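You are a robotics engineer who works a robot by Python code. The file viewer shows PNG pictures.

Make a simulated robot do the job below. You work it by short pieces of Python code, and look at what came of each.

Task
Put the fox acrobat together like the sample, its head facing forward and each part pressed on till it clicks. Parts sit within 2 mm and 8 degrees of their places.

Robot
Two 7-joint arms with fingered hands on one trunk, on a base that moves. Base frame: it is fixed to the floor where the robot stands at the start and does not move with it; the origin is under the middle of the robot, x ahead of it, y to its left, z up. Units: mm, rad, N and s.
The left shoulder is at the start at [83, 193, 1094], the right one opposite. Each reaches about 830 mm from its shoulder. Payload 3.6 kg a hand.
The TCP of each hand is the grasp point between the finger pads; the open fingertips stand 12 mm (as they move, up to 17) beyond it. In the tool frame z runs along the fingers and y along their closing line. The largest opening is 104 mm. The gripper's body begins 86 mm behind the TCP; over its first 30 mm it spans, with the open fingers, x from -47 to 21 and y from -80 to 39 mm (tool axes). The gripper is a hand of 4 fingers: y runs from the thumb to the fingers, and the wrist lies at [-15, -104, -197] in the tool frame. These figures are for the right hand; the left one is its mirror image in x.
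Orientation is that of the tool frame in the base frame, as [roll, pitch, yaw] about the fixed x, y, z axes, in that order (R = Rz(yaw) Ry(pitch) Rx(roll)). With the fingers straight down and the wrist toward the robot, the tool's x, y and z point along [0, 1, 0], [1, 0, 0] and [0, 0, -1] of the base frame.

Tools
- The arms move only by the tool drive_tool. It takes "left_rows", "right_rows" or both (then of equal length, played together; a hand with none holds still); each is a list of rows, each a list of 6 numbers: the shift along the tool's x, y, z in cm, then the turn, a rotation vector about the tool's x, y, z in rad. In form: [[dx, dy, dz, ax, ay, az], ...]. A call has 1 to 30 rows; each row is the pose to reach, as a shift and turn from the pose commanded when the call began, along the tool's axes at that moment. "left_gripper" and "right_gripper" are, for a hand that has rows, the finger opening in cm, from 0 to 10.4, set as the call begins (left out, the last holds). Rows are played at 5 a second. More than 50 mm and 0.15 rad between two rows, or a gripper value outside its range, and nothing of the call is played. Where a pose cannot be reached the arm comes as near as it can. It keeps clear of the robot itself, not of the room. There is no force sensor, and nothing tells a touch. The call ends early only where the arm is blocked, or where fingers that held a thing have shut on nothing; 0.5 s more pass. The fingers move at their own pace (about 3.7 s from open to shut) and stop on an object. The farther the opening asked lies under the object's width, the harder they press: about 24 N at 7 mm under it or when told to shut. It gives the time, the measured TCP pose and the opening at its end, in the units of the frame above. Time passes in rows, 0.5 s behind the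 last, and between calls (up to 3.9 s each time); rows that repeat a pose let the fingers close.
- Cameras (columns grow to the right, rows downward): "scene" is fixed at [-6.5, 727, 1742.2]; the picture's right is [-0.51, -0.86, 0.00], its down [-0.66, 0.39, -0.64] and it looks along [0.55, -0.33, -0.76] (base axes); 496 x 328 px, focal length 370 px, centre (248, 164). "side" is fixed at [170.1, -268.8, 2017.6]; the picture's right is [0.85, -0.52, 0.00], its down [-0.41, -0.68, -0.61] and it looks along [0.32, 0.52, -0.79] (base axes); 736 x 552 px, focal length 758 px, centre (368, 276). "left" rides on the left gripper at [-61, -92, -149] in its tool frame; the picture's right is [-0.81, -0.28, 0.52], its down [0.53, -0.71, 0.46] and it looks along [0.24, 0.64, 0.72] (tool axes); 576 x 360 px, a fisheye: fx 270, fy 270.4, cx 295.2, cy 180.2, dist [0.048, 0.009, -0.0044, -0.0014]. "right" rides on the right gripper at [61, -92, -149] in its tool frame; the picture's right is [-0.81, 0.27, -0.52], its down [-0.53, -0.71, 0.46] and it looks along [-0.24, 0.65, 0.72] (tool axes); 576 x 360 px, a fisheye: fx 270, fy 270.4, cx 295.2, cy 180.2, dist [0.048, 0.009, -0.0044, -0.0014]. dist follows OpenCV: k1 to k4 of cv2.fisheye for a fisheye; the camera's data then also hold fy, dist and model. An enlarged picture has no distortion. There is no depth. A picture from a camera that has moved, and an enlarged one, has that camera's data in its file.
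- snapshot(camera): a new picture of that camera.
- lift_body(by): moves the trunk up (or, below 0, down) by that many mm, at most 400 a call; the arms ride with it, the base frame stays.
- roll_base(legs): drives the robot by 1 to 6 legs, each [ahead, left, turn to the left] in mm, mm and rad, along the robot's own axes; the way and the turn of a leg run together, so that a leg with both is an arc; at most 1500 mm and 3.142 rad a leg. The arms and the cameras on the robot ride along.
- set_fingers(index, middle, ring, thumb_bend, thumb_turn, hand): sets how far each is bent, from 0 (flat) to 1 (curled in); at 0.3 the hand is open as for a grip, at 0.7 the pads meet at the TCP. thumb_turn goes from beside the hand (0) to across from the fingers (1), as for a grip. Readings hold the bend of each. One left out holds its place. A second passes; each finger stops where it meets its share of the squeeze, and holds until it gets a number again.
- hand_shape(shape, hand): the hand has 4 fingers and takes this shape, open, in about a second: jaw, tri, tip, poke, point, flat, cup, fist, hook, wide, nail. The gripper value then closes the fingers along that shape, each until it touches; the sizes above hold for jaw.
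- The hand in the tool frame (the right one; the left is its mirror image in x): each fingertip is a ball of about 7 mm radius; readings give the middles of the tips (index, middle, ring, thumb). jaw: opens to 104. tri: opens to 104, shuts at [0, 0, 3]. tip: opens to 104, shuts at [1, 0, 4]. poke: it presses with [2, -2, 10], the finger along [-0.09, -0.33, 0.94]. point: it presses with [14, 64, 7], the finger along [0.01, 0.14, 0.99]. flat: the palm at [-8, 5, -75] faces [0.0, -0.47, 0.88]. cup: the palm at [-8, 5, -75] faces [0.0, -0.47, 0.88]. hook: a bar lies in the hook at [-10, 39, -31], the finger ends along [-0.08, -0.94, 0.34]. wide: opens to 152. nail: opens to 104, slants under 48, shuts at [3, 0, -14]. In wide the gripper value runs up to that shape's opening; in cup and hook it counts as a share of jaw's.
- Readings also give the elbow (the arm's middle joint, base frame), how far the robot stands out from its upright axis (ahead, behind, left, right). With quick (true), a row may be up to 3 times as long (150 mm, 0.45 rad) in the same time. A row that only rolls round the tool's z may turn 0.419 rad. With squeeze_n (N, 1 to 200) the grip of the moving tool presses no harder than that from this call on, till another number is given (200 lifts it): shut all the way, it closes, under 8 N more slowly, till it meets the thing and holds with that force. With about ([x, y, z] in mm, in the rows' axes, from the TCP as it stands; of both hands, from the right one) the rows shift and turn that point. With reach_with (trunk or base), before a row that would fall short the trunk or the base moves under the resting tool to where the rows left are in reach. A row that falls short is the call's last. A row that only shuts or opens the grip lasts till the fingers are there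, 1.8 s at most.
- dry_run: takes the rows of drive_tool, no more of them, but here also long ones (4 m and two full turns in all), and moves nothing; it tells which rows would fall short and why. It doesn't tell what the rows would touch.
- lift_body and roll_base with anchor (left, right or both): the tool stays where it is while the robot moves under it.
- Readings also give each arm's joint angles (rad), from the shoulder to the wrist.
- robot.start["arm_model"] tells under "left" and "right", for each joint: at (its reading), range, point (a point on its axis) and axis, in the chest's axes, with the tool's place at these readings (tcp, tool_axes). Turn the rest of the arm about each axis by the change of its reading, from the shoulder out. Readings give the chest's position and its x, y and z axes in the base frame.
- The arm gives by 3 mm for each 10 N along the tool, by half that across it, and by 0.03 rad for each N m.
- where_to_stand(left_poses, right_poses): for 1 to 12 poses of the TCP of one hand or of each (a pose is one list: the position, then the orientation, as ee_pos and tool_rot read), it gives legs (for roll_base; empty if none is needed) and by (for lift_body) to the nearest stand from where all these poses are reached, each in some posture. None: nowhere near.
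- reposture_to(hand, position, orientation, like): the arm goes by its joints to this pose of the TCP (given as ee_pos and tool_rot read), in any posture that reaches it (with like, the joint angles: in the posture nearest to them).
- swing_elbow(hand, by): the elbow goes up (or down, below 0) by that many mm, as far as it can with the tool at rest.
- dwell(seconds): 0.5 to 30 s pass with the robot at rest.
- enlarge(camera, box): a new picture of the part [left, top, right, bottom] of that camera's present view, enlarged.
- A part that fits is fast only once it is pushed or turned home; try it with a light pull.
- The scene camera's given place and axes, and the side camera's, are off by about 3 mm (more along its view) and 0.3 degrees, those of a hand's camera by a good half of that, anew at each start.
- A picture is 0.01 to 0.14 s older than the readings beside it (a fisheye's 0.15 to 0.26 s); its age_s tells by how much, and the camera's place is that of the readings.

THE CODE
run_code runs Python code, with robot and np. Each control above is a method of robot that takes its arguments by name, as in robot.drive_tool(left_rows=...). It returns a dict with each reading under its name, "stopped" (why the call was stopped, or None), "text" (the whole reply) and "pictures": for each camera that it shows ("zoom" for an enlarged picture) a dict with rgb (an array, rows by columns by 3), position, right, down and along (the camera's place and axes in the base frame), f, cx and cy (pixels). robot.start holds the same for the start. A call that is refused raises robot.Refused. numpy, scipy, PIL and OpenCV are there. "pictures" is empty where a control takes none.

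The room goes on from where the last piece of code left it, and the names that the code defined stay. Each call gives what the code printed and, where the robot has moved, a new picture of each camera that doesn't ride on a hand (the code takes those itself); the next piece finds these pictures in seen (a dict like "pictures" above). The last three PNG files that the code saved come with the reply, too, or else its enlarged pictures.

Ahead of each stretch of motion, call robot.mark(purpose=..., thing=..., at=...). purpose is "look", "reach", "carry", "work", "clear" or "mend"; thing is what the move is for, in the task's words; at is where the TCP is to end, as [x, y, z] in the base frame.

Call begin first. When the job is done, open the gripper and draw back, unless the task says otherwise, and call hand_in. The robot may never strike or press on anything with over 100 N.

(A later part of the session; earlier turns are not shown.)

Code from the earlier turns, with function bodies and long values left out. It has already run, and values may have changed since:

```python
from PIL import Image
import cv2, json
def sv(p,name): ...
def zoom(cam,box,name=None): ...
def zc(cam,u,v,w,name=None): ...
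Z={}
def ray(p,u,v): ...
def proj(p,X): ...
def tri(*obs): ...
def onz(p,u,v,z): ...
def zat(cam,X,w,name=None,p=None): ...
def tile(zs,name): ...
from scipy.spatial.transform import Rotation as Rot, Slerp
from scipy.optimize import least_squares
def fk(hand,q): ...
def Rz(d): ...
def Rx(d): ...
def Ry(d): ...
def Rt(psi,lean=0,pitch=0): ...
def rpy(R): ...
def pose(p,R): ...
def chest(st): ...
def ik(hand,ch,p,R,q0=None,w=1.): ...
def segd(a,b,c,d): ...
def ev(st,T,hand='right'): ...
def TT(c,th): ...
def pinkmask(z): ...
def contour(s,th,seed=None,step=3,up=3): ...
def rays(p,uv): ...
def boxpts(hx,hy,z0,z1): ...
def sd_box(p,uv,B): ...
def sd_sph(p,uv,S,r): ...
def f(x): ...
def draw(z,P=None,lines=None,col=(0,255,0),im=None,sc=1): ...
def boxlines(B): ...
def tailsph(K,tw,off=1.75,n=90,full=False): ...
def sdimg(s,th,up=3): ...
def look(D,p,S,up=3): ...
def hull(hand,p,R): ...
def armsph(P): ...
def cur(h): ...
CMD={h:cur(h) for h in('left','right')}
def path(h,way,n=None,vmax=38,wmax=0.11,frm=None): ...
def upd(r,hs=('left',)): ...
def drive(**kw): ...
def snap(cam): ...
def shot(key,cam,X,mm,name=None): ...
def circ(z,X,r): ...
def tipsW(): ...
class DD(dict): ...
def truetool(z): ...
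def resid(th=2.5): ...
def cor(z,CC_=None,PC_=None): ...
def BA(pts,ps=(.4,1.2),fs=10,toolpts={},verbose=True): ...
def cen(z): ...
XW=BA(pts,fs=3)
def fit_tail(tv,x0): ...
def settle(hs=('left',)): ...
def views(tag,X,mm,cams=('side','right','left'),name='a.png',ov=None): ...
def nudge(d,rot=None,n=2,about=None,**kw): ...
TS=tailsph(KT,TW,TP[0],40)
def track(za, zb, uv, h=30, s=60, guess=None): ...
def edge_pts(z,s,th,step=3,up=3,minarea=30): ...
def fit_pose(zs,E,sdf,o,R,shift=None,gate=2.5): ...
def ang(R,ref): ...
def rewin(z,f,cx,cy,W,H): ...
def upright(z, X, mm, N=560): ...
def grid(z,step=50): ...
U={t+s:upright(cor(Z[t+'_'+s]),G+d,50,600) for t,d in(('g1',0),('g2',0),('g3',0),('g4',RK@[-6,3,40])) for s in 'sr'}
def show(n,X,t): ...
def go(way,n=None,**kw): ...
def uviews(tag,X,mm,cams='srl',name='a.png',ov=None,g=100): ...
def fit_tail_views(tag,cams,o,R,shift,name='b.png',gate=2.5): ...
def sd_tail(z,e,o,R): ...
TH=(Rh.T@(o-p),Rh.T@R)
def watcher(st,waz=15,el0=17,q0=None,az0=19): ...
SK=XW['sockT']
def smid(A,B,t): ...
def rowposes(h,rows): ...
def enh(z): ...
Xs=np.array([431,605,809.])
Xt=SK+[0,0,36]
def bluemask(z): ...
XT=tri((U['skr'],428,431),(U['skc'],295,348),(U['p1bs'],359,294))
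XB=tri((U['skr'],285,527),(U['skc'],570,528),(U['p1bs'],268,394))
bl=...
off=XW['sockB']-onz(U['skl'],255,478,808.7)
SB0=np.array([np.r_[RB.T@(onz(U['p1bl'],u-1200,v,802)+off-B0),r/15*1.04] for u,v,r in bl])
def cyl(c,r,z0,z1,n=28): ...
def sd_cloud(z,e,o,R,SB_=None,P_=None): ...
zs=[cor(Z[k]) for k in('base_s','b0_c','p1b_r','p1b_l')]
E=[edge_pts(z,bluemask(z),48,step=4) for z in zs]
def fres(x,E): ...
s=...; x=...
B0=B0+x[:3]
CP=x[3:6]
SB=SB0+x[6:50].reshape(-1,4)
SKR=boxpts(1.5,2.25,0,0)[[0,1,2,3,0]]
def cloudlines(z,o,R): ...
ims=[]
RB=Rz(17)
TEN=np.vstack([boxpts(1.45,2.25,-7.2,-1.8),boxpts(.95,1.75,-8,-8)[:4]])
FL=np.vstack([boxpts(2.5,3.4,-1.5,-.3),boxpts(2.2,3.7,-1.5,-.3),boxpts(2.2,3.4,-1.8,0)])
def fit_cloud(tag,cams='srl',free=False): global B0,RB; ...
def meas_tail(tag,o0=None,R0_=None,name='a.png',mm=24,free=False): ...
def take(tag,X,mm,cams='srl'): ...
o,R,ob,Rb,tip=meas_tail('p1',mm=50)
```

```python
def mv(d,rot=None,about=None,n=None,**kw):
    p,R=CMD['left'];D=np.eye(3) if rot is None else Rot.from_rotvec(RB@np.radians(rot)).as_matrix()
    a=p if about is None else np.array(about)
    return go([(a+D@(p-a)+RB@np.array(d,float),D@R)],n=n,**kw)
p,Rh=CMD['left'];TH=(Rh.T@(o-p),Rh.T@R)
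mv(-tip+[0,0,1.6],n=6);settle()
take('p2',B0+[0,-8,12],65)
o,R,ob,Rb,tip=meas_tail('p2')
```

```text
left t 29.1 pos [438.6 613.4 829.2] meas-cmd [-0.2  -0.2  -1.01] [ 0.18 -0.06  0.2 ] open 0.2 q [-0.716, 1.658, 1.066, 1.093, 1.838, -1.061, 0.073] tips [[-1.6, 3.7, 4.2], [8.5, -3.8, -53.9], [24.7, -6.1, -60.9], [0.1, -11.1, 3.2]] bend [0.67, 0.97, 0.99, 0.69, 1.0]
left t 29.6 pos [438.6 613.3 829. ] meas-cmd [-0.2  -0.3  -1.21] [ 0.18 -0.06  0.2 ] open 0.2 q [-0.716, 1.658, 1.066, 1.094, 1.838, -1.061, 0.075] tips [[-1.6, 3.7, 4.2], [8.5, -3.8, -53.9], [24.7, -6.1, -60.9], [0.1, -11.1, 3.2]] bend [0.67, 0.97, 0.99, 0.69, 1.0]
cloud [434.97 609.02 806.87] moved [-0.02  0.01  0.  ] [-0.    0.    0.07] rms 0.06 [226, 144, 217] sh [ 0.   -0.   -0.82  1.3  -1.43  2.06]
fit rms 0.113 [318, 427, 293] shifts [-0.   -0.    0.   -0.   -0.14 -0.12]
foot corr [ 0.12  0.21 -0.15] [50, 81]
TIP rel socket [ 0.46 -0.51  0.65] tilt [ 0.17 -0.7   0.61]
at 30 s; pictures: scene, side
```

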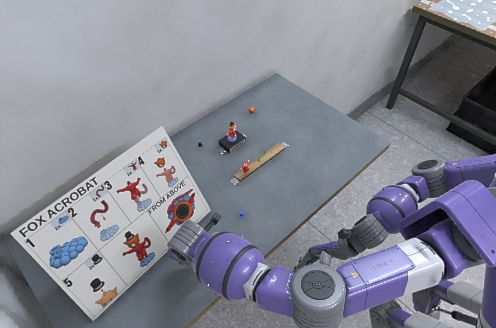

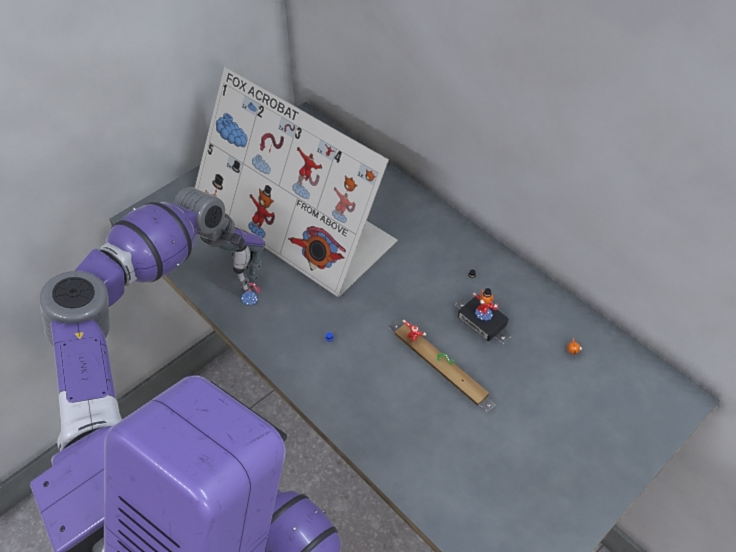

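```python
def tile(zs,name):
    H=max(z['rgb'].shape[0] for z in zs)
    im=np.hstack([np.pad(z['rgb'],((0,H-z['rgb'].shape[0]),(0,0),(0,0))) for z in zs])
    if im.shape[1]>1900: im=cv2.resize(im,None,fx=1800/im.shape[1],fy=1800/im.shape[1],interpolation=cv2.INTER_AREA)
    Image.fromarray(im).save(name)
o,R,ob,Rb,tip=meas_tail('p2')
```

```text
cloud [434.97 609.02 806.87] moved [-0.02  0.01  0.  ] [-0.    0.    0.07] rms 0.06 [226, 144, 217] sh [ 0.   -0.   -0.82  1.3  -1.43  2.06]
fit rms 0.113 [318, 427, 293] shifts [-0.   -0.    0.   -0.   -0.14 -0.12]
foot corr [ 0.12  0.21 -0.15] [50, 81]
TIP rel socket [ 0.46 -0.51  0.65] tilt [ 0.17 -0.7   0.61]
at 30 s; pictures: a.png
```

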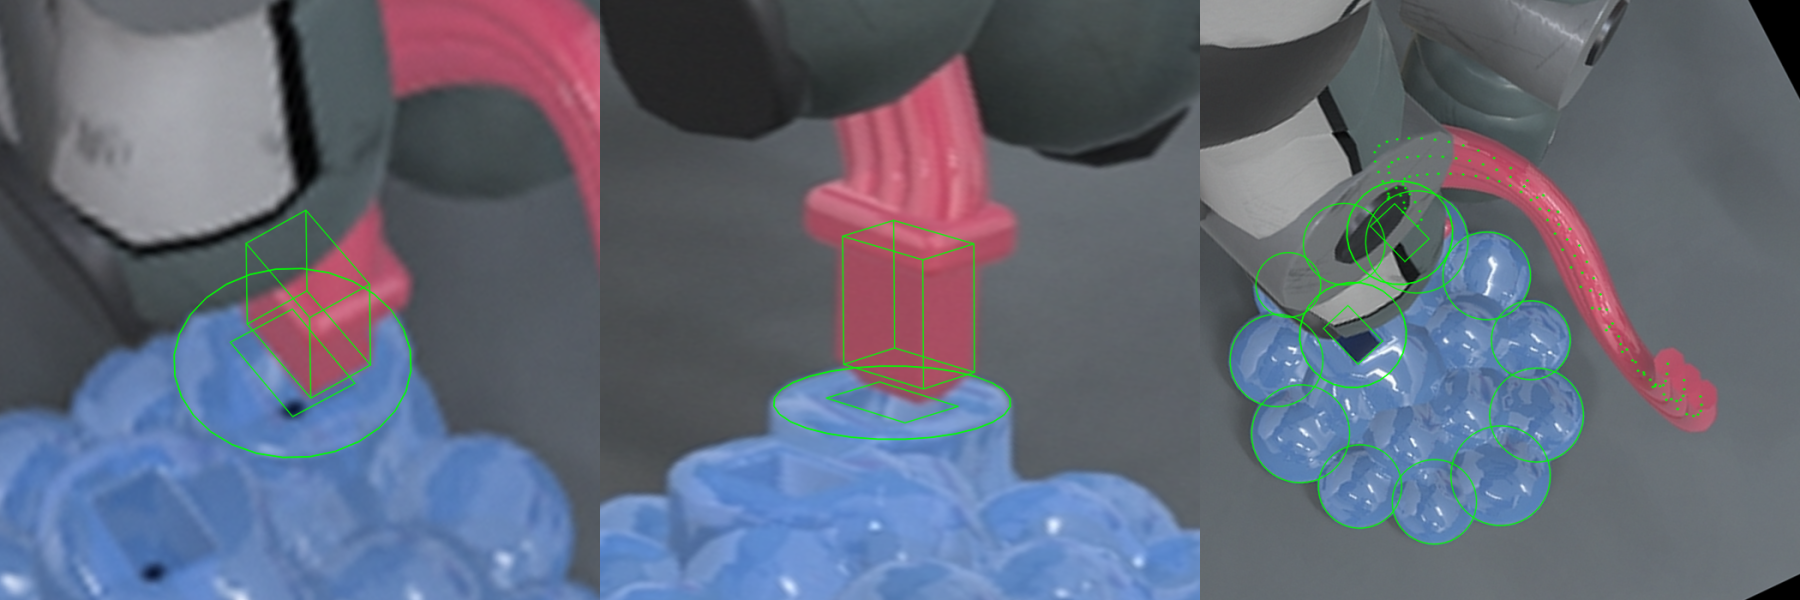

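```python
def steps(ds,**kw):
    p,R=CMD['left'];return drive(left_rows=[[float(v) for v in R.T@(RB@np.array(d,float))/10]+[0,0,0] for d in ds],**kw)
steps([[-.45,.5,0],[-.45,.5,-.8],[-.45,.5,-1.8],[-.45,.5,-2.8]]);settle()
take('p3',B0+[0,-8,12],65)
o,R,ob,Rb,tip=meas_tail('p3')
```

```text
left t 30.6 pos [439.1 613.5 827.9] meas-cmd [ 0.88 -0.45  0.49] [ 0.18 -0.06  0.2 ] open 0.2 q [-0.719, 1.656, 1.063, 1.093, 1.841, -1.054, 0.07] tips [[-1.6, 3.7, 4.2], [8.5, -3.8, -53.9], [24.7, -6.1, -60.9], [0.1, -11.1, 3.2]] bend [0.67, 0.97, 0.99, 0.69, 1.0]
left t 31.1 pos [439.1 613.5 827.9] meas-cmd [ 0.88 -0.45  0.49] [ 0.18 -0.06  0.2 ] open 0.2 q [-0.719, 1.656, 1.063, 1.093, 1.841, -1.054, 0.072] tips [[-1.6, 3.7, 4.2], [8.5, -3.8, -53.9], [24.7, -6.1, -60.9], [0.1, -11.1, 3.2]] bend [0.67, 0.97, 0.99, 0.69, 1.0]
cloud [434.53 609.17 806.87] moved [-0.46  0.16 -0.  ] [-0.    0.    0.67] rms 0.067 [218, 146, 215] sh [-0.    0.   -0.88  1.24 -2.65 -0.46]
fit rms 0.11 [320, 400, 287] shifts [-0.   -0.    0.   -0.   -0.01  0.02]
foot corr [ 0.15  0.27 -0.23] [50, 61]
TIP rel socket [ 0.15  0.12 -1.53] tilt [ 0.04 -0.82  0.06]
at 31 s; pictures: scene, side, a.png
```

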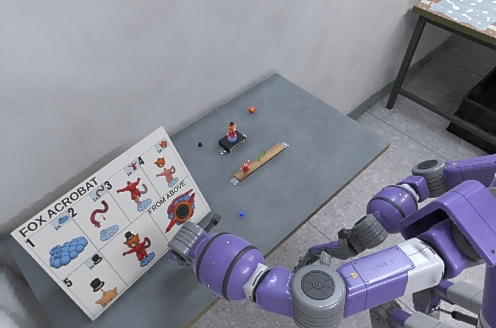

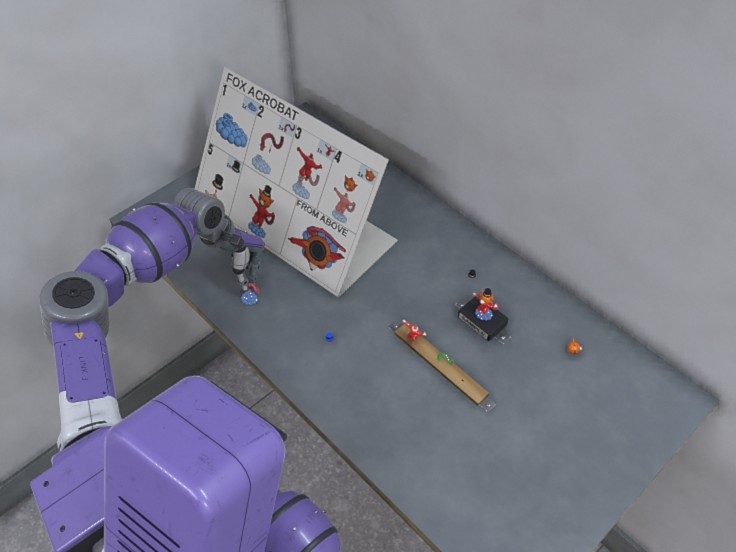

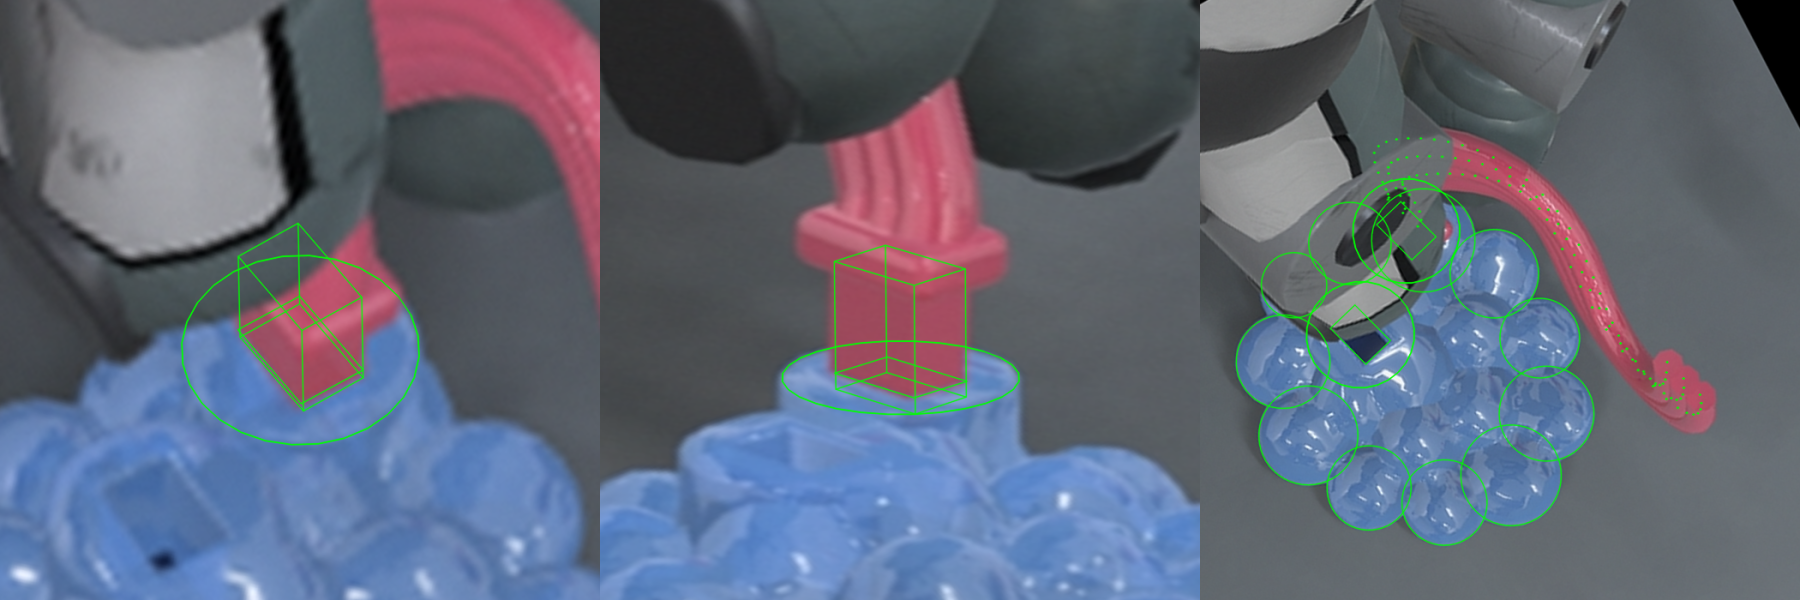

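```python
B0,RB=ob,Rb
robot.mark(purpose='work',thing='pink tail',at=[float(v) for v in CMD['left'][0]-[0,0,5]])
steps([[0,0,-1.2],[0,0,-2.4],[0,0,-3.6],[0,0,-4.8]]);settle()
take('p4',B0+[0,-8,10],65)
o,R,ob,Rb,tip=meas_tail('p4',o-[0,0,3],R,free=True)
```

```text
left t 32.1 pos [437.1 612.1 824.3] meas-cmd [-1.12 -1.85  1.69] [ 0.18 -0.06  0.2 ] open 0.2 q [-0.728, 1.658, 1.056, 1.091, 1.852, -1.042, 0.066] tips [[-1.6, 3.7, 4.2], [8.5, -3.8, -53.9], [24.7, -6.1, -60.9], [0.1, -11.1, 3.2]] bend [0.67, 0.97, 0.99, 0.69, 1.0]
left t 32.6 pos [437.2 612.1 824.2] meas-cmd [-1.02 -1.85  1.59] [ 0.18 -0.06  0.2 ] open 0.2 q [-0.728, 1.66, 1.056, 1.089, 1.852, -1.042, 0.066] tips [[-1.6, 3.7, 4.2], [8.5, -3.8, -53.9], [24.7, -6.1, -60.9], [0.1, -11.1, 3.2]] bend [0.67, 0.97, 0.99, 0.69, 1.0]
cloud [434.41 608.46 806.87] moved [-0.12 -0.71  0.  ] [-0.16  0.34  0.24] rms 0.064 [215, 143, 216] sh [ 0.   -0.   -0.86  1.29 -0.86  1.51]
fit rms 0.11 [288, 375, 292] shifts [-0.   -0.    0.   -0.   -0.05 -0.05]
foot corr [-0.02 -0.   -0.07] [20, 38]
TIP rel socket [-0.03 -0.45 -4.83] tilt [-2.98 -0.38 -0.11]
at 33 s; pictures: scene, side, a.png
```

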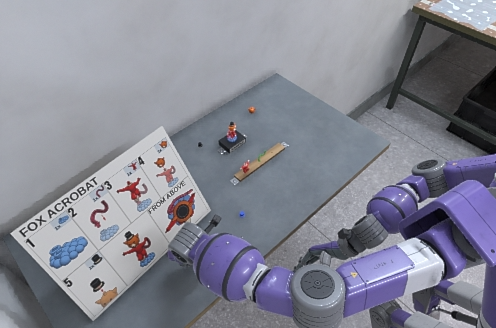

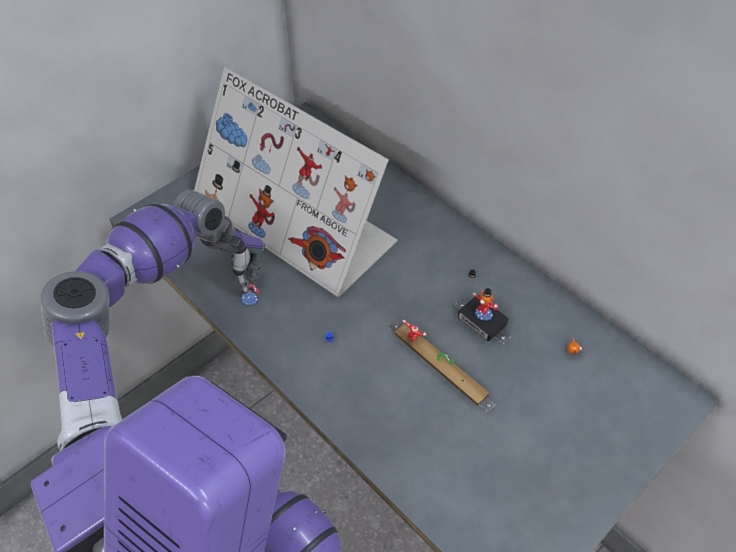

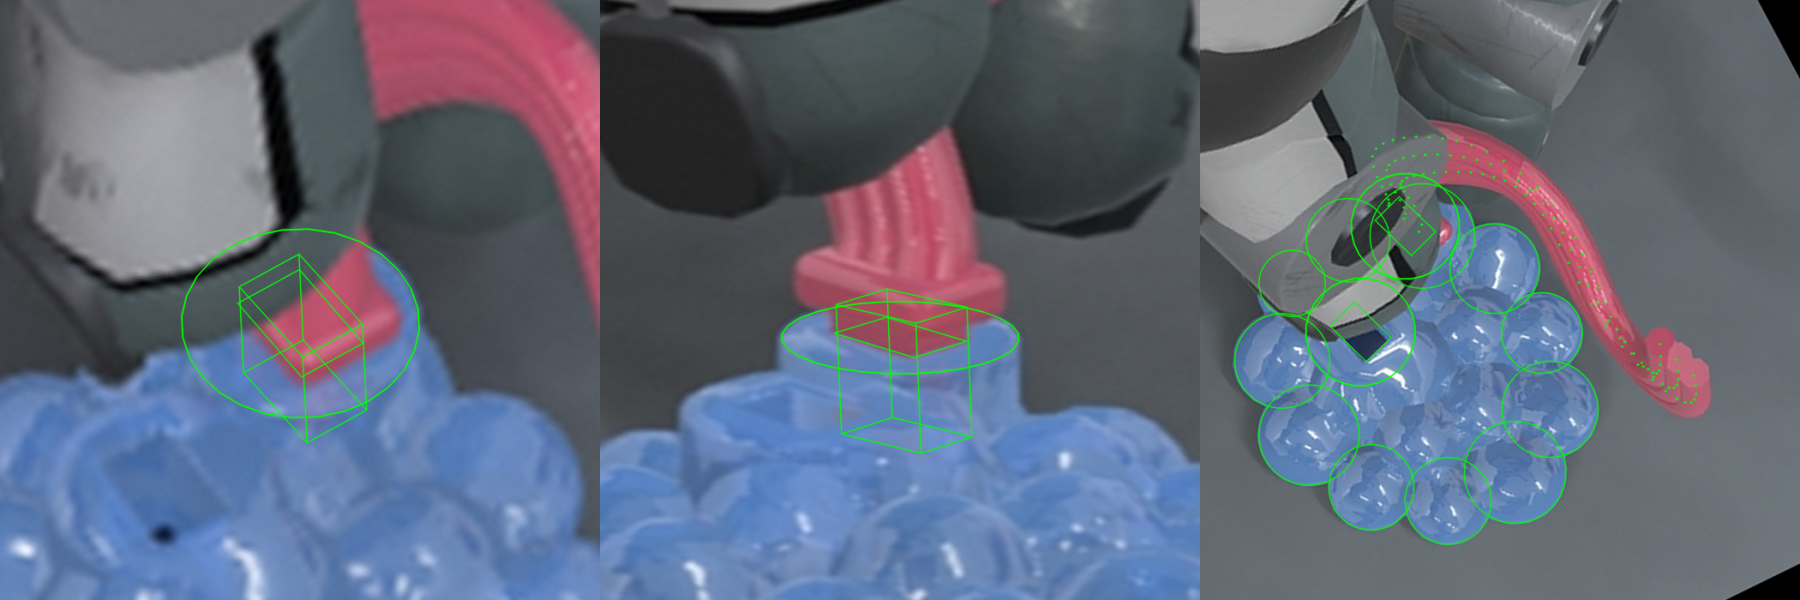

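```python
B0=ob
steps([[0,0,0],[0,-.1,-1],[0,-.2,-2],[0,-.3,-3]],squeeze_n=7.5);settle()
take('p5',B0+[0,-8,10],65)
o,R,ob,Rb,tip=meas_tail('p5',o-[0,0,1],R,free=True)
```

```text
left t 33.9 pos [439.7 613.9 821.8] meas-cmd [1.39 0.24 2.19] [ 0.18 -0.06  0.2 ] open 0.2 q [-0.733, 1.663, 1.051, 1.086, 1.861, -1.035, 0.063] tips [[-1.5, 5.9, 4.4], [9.1, -3.1, -57.4], [25.3, -4.8, -63.6], [0.0, -8.3, 2.8]] bend [0.68, 1.0, 1.0, 0.69, 1.0]
left t 34.5 pos [439.8 613.9 821.7] meas-cmd [1.49 0.24 2.09] [ 0.21 -0.24  0.17] open 0.2 q [-0.733, 1.663, 1.051, 1.086, 1.861, -1.033, 0.063] tips [[-1.7, 5.9, 3.6], [8.1, -2.2, -57.6], [25.0, -4.2, -64.8], [0.0, -8.3, 2.8]] bend [0.69, 1.0, 1.0, 0.69, 1.0]
cloud [436.18 609.26 806.87] moved [1.77 0.8  0.  ] [-2.45  6.89 -0.11] rms 0.078 [209, 113, 215] sh [ 0.   -0.   -1.13  0.97 -1.82  1.61]
fit rms 0.124 [301, 340, 303] shifts [-0.03 -0.    0.   -0.   -0.2  -0.16]
foot corr [-0.05 -0.01 -0.12] [20, 30]
TIP rel socket [-0.08 -0.41 -5.86] tilt [-3.09  0.19 -0.1 ]
at 34 s; pictures: scene, side, a.png
```

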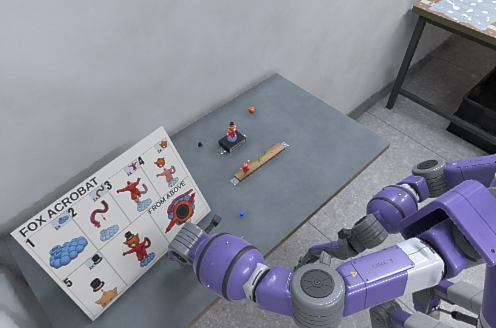

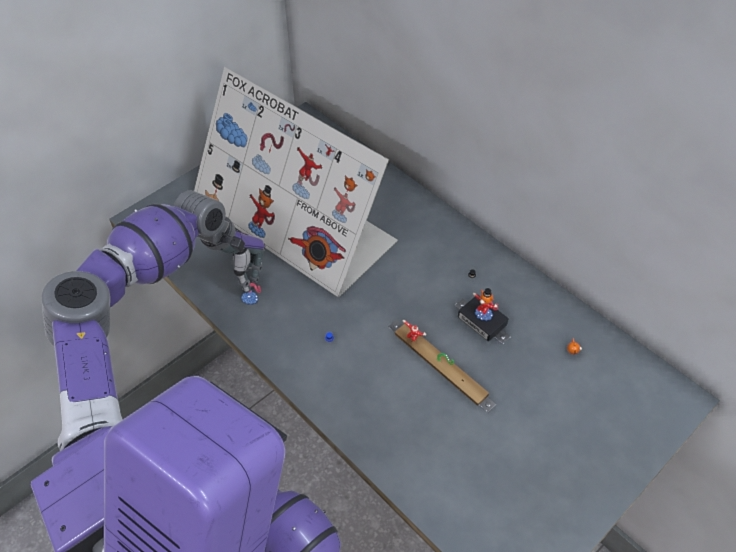

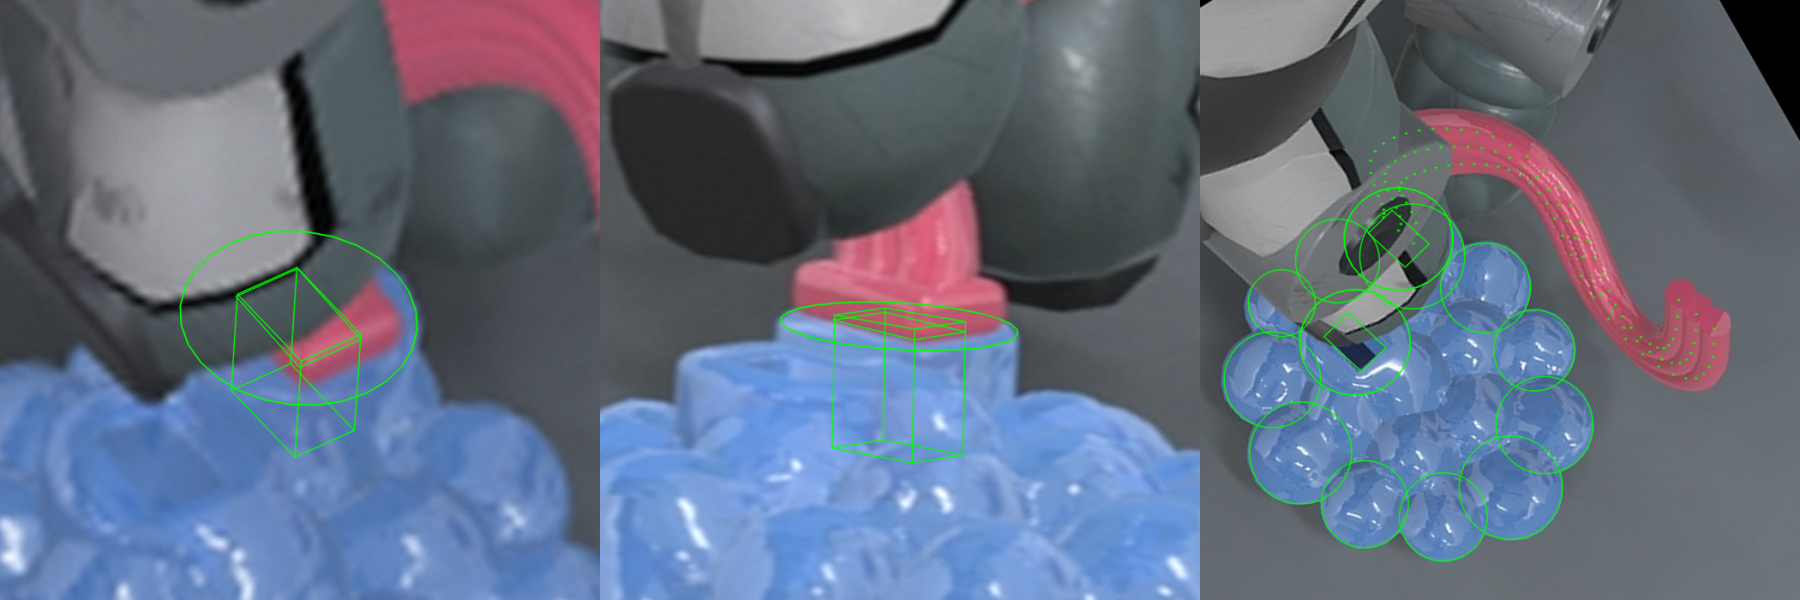

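```python
steps([[-1,-.35,0],[-2,-.7,0],[-2.9,-1,0],[-3.2,-1.1,-.6]]);settle()
take('p6',B0+[0,-8,10],65)
o,R,ob,Rb,tip=meas_tail('p6',B0+[0,0,2],RB@Rx(-2),free=True)
def close(keys,X,mm=16,name='b.png',N=600):
    tile([upright(cor(Z[k]),X,mm,N) for k in keys],name)
close(['p4_r','p5_r','p6_r'],B0+[0,0,0])
```

```text
left t 35.3 pos [436.1 610.5 821.7] meas-cmd [ 0.5  -1.14  2.69] [ 0.21 -0.24  0.17] open 0.2 q [-0.724, 1.648, 1.052, 1.11, 1.843, -1.033, 0.077] tips [[-1.7, 5.9, 3.6], [8.1, -2.2, -57.6], [25.0, -4.2, -64.8], [0.0, -8.3, 2.8]] bend [0.69, 1.0, 1.0, 0.69, 1.0]
left t 35.8 pos [436.1 610.5 821.7] meas-cmd [ 0.5  -1.14  2.69] [ 0.11 -0.29  0.23] open 0.2 q [-0.724, 1.648, 1.052, 1.11, 1.845, -1.033, 0.077] tips [[-1.7, 5.9, 3.6], [8.1, -2.2, -57.6], [25.0, -4.2, -64.8], [0.0, -8.3, 2.8]] bend [0.69, 1.0, 1.0, 0.69, 1.0]
cloud [434.48 607.9  806.87] moved [ 0.07 -0.56  0.  ] [-0.2   0.35 -0.42] rms 0.065 [209, 138, 211] sh [ 0.   -0.   -0.68  1.35 -0.93  1.41]
fit rms 0.107 [273, 353, 278] shifts [-0.   -0.    0.   -0.   -0.09 -0.12]
foot corr [-0.07 -0.05 -0.06] [18, 32]
TIP rel socket [-0.08 -0.44 -5.77] tilt [-3.04 -0.22 -0.18]
at 36 s; pictures: scene, side, a.png, b.png
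```

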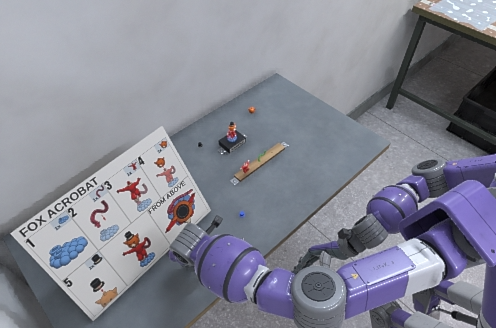

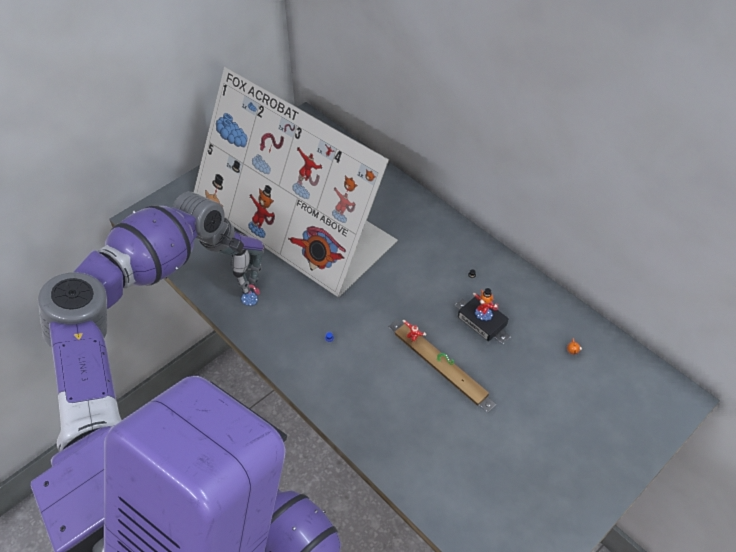

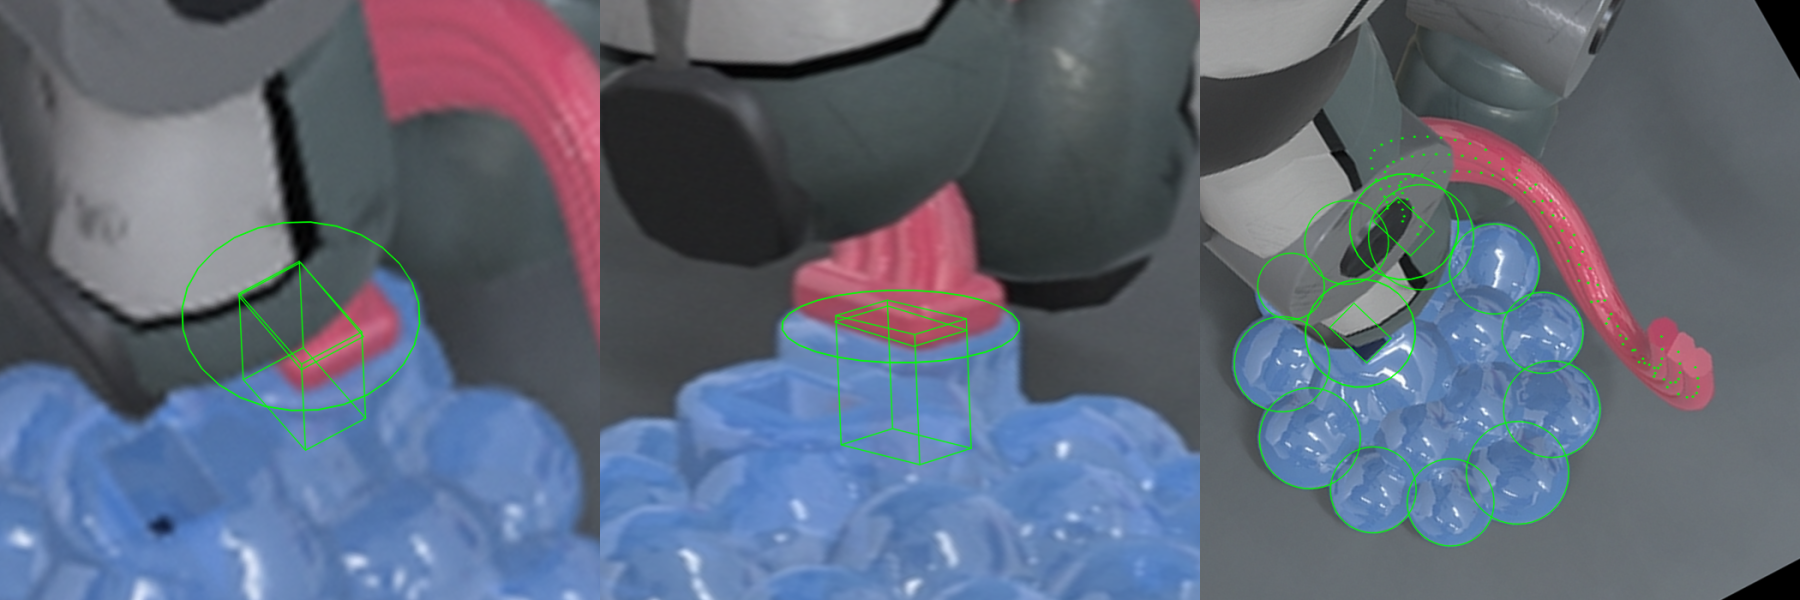

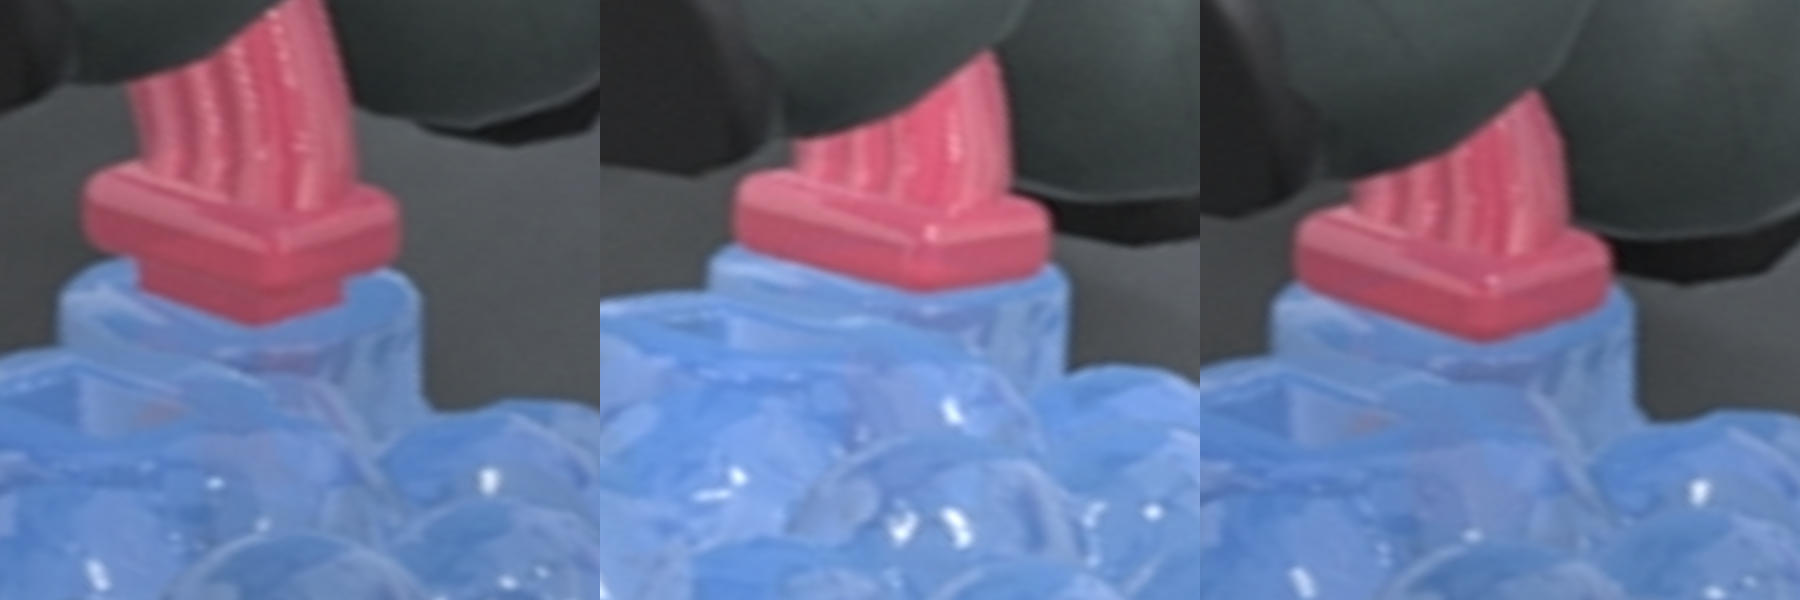

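```python
B0=ob
steps([[-.3,-.1,-1],[-.6,-.2,-2],[-.8,-.3,-2.6]]);settle()
take('p7',B0+[0,-8,10],65)
o,R,ob,Rb,tip=meas_tail('p7',o,R,free=True)
close(['p6_r','p7_r'],B0+[0,0,0],24,N=800)
```

```text
left t 36.7 pos [437.  610.6 819.8] meas-cmd [ 2.07 -0.51  3.39] [ 0.24 -0.41  0.26] open 0.2 q [-0.726, 1.646, 1.051, 1.115, 1.845, -1.026, 0.079] tips [[-1.3, 6.2, 4.7], [8.1, -2.2, -57.6], [25.0, -4.2, -64.8], [0.0, -8.9, 3.2]] bend [0.69, 1.0, 1.0, 0.69, 1.0]
left t 37.3 pos [436.9 610.5 819.6] meas-cmd [ 1.97 -0.61  3.19] [ 0.08 -0.24  0.28] open 0.2 q [-0.726, 1.646, 1.049, 1.115, 1.845, -1.026, 0.079] tips [[-1.3, 6.2, 4.7], [8.1, -2.2, -57.6], [25.0, -4.2, -64.8], [-0.8, -9.2, 2.7]] bend [0.7, 1.0, 1.0, 0.69, 1.0]
cloud [433.76 607.36 806.87] moved [-0.72 -0.55 -0.  ] [-0.08  0.26 -0.55] rms 0.063 [204, 140, 212] sh [ 0.    0.   -0.91  1.24 -2.08  0.14]
fit rms 0.103 [265, 334, 274] shifts [-0.01 -0.    0.   -0.   -0.06  0.01]
foot corr [-0.11 -0.07 -0.07] [14, 26]
TIP rel socket [-0.08 -0.52 -5.95] tilt [-3.4  -0.19 -0.12]
at 37 s; pictures: scene, side, a.png, b.png
```

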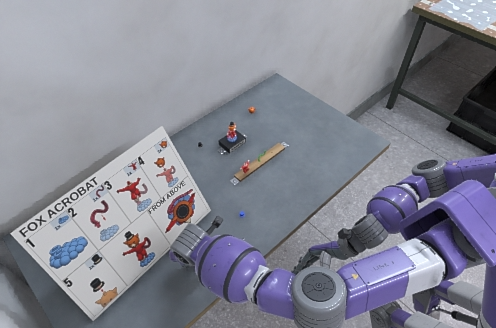

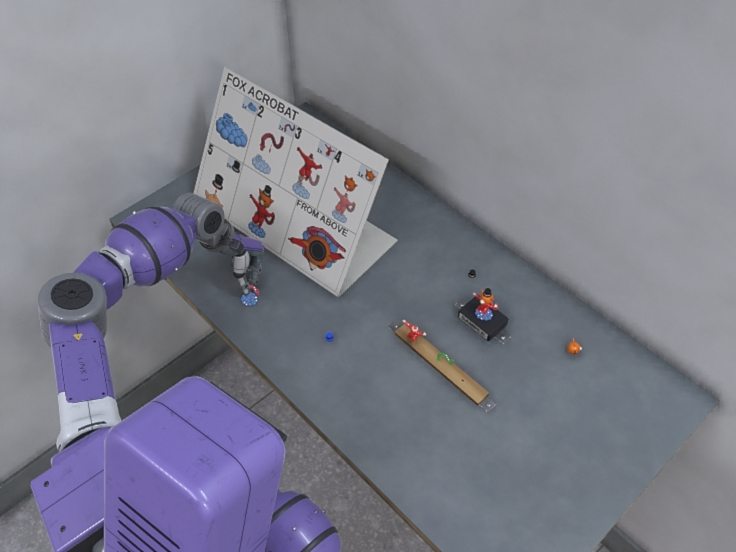

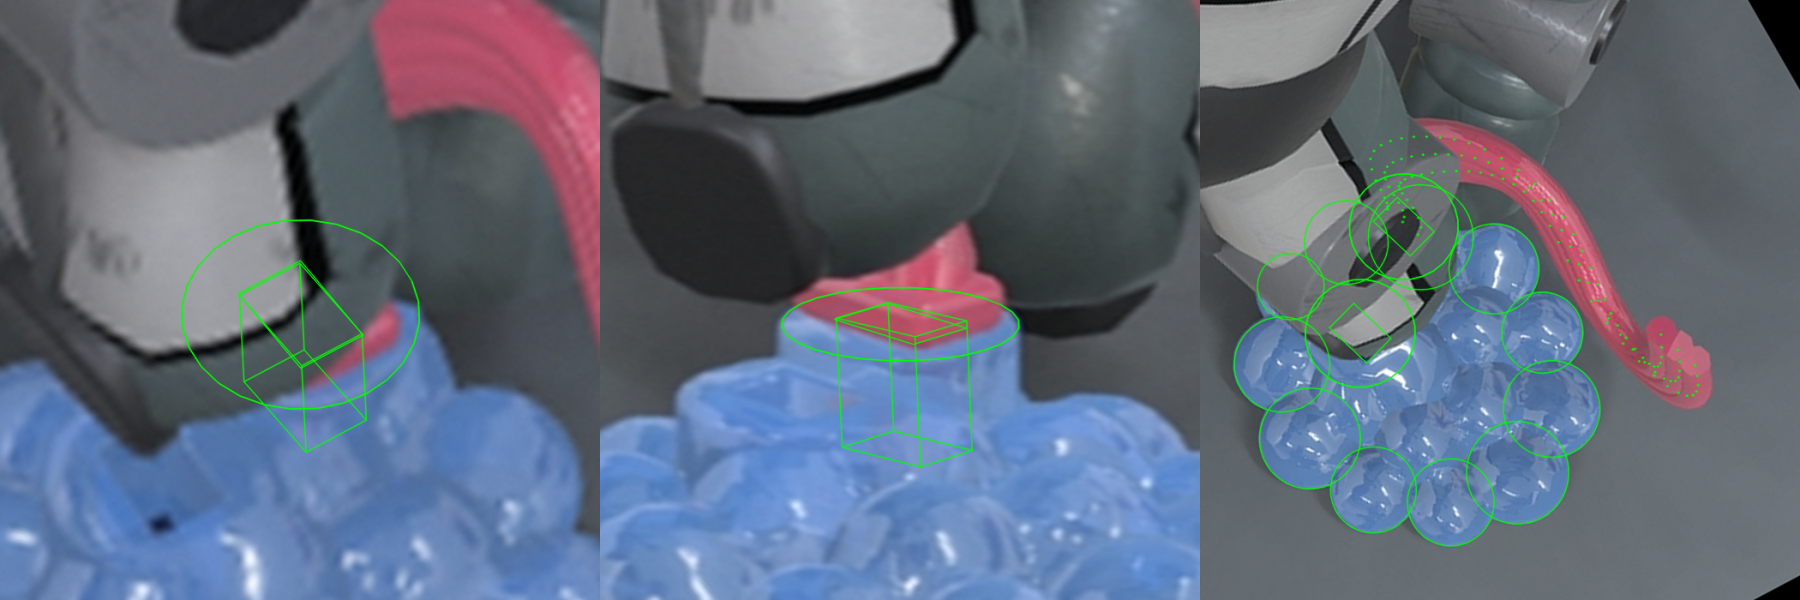

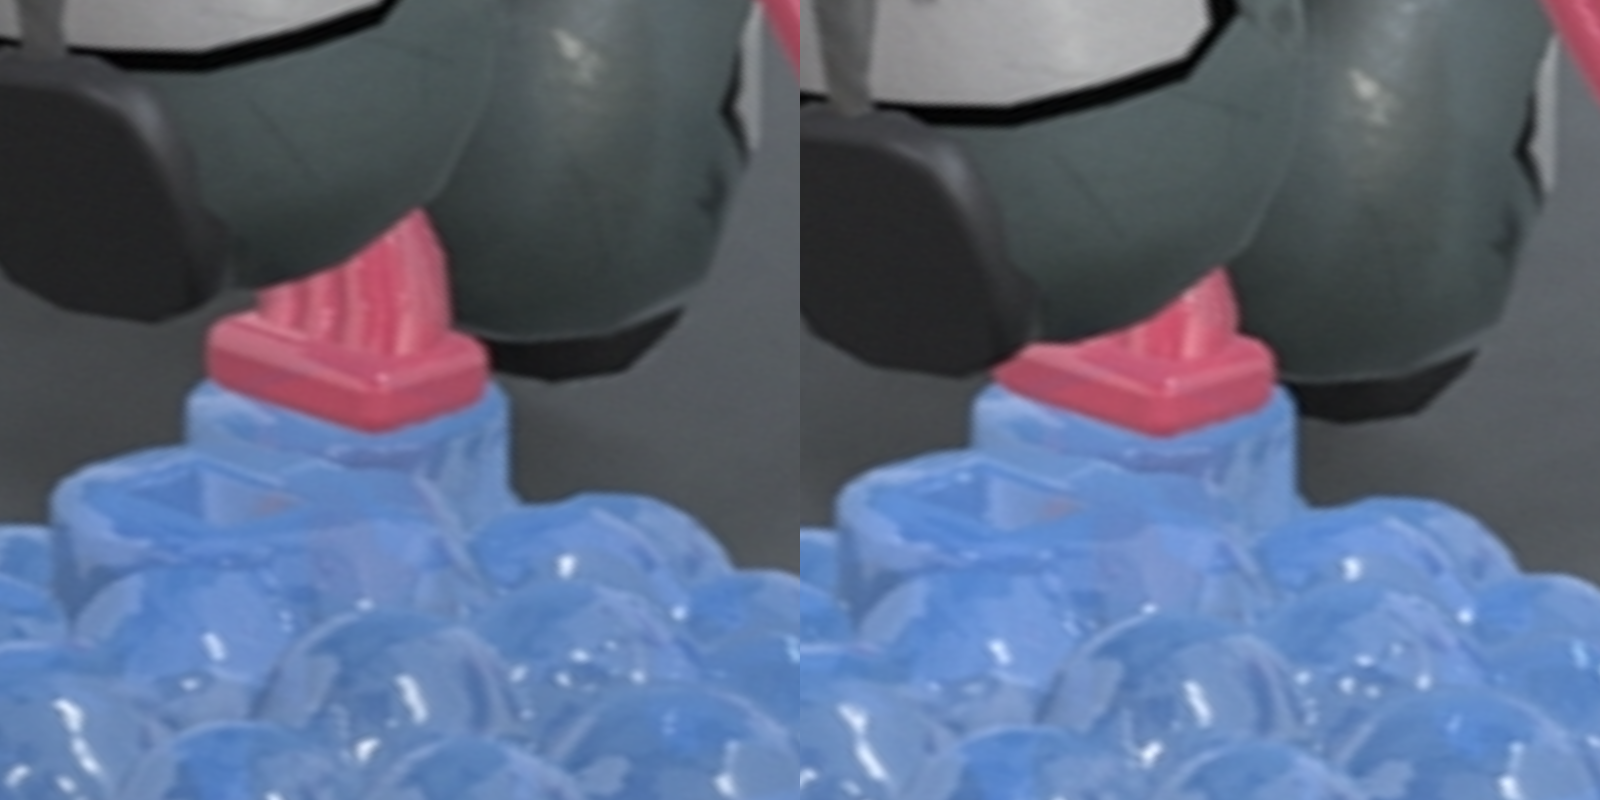

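```python
B0,RB=ob,Rz(np.degrees(np.arctan2(Rb[1,0],Rb[0,0])))
steps([[.6,.1,2],[1,.2,4],[1,.2,6]]);settle()
take('p8',B0+[0,-8,10],65)
close(['p7_r','p8_r'],B0+[-3,-5,0],40,N=900)
```

```text
left t 38.3 pos [435.8 611.6 822.9] meas-cmd [-0.02  0.    0.49] [ 0.13 -0.09  0.26] open 0.2 q [-0.719, 1.648, 1.051, 1.112, 1.84, -1.04, 0.08] tips [[-1.3, 6.9, 4.9], [8.1, -2.2, -57.6], [25.0, -4.2, -64.8], [-0.8, -8.0, 2.7]] bend [0.66, 1.0, 1.0, 0.7, 1.0]
left t 38.9 pos [435.9 611.7 822.6] meas-cmd [0.08 0.1  0.19] [ 0.13 -0.09  0.26] open 0.2 q [-0.719, 1.648, 1.051, 1.112, 1.84, -1.038, 0.08] tips [[-1.2, 6.2, 5.7], [9.8, -3.1, -55.7], [24.9, -4.2, -62.4], [-0.6, -9.3, 2.9]] bend [0.67, 0.98, 1.0, 0.7, 1.0]
at 39 s; pictures: scene, side, b.png
```

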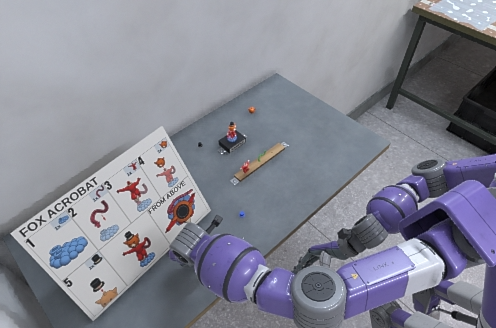

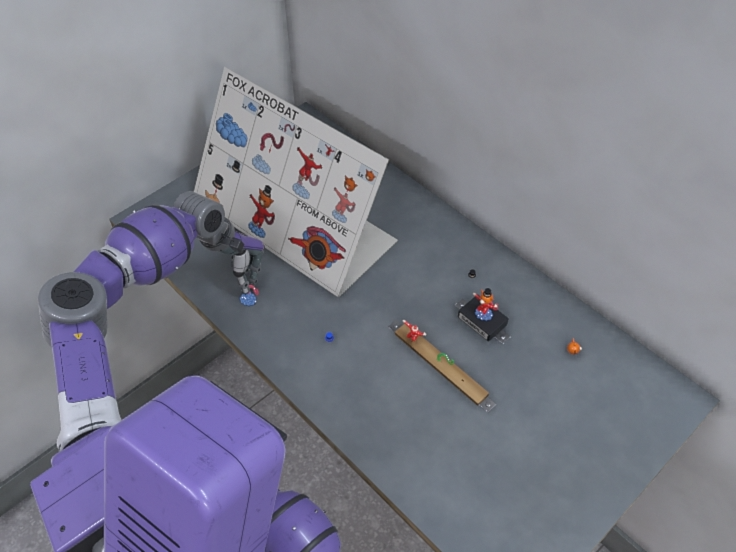

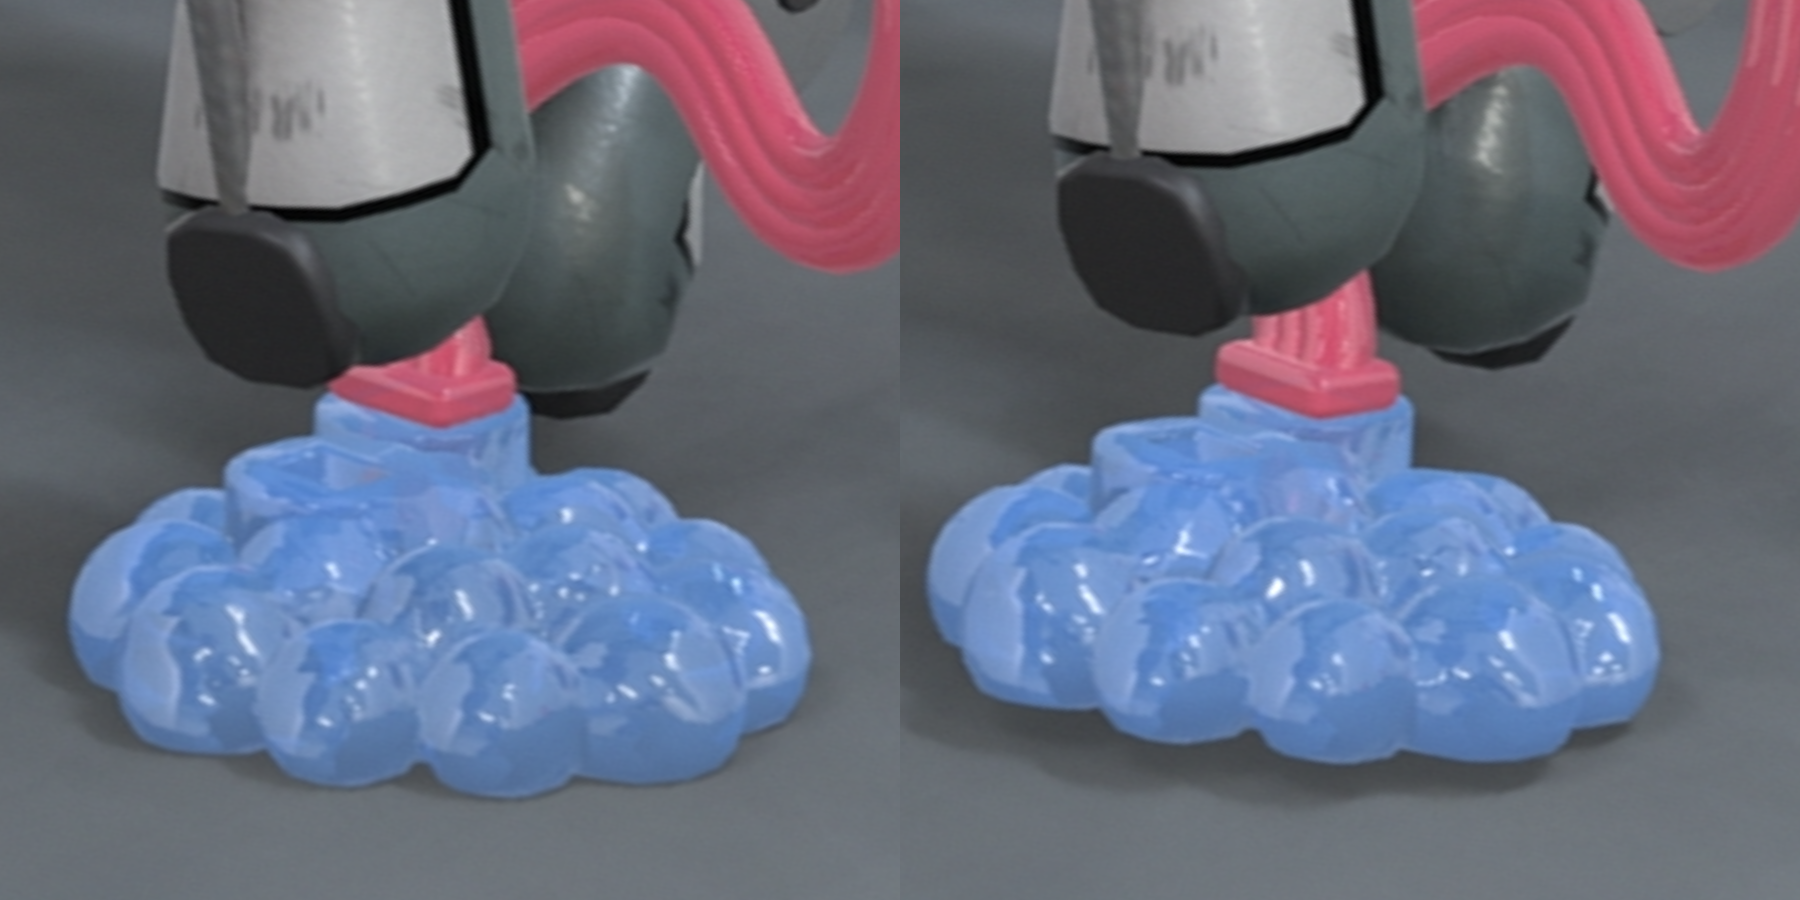

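```python
XN=XW['neck'];Xc=XN-[0,0,20]
for k in('s','c','l','r','l2'): U['bd'+k]=upright(cor(Z['body_'+k]),Xc,62,620)
tile([grid(U['bd'+k],100) for k in('s','c','r')],'a.png');
U['bdl3']=upright(cor(shot('body_l3','left',Xc,70)),Xc,62,620)
tile([grid(U['bd'+k],100) for k in('l','l2','l3')],'b.png')
```

```text
Traceback (most recent call last):
  File "code54", line 5, in <module>
    U['bdl3']=upright(cor(shot('body_l3','left',Xc,70)),Xc,62,620)
                          ~~~~^^^^^^^^^^^^^^^^^^^^^^^^
  File "code20", line 10, in shot
    z=zat(cam,X,w,name,p=cor(p));z['cam']=cam;z['pose']=p['pose'];z['L']=cur('left');Z[key]=z;return z
  File "code11", line 5, in zat
    if cam in('left','right'): return zoom(cam,[u-w/2,v-w/2,u+w/2,v+w/2],name)
                                      ~~~~^^^^^^^^^^^^^^^^^^^^^^^^^^^^^^^^^^^^
  File "code2", line 3, in zoom
    z=robot.enlarge(camera=cam,box=[float(b) for b in box])['pictures']['zoom']
      ~~~~~~~~~~~~~^^^^^^^^^^^^^^^^^^^^^^^^^^^^^^^^^^^^^^^^
Refused: -27.067229680606363 is not a number from 0 to 360
at 39 s; pictures: a.png
```

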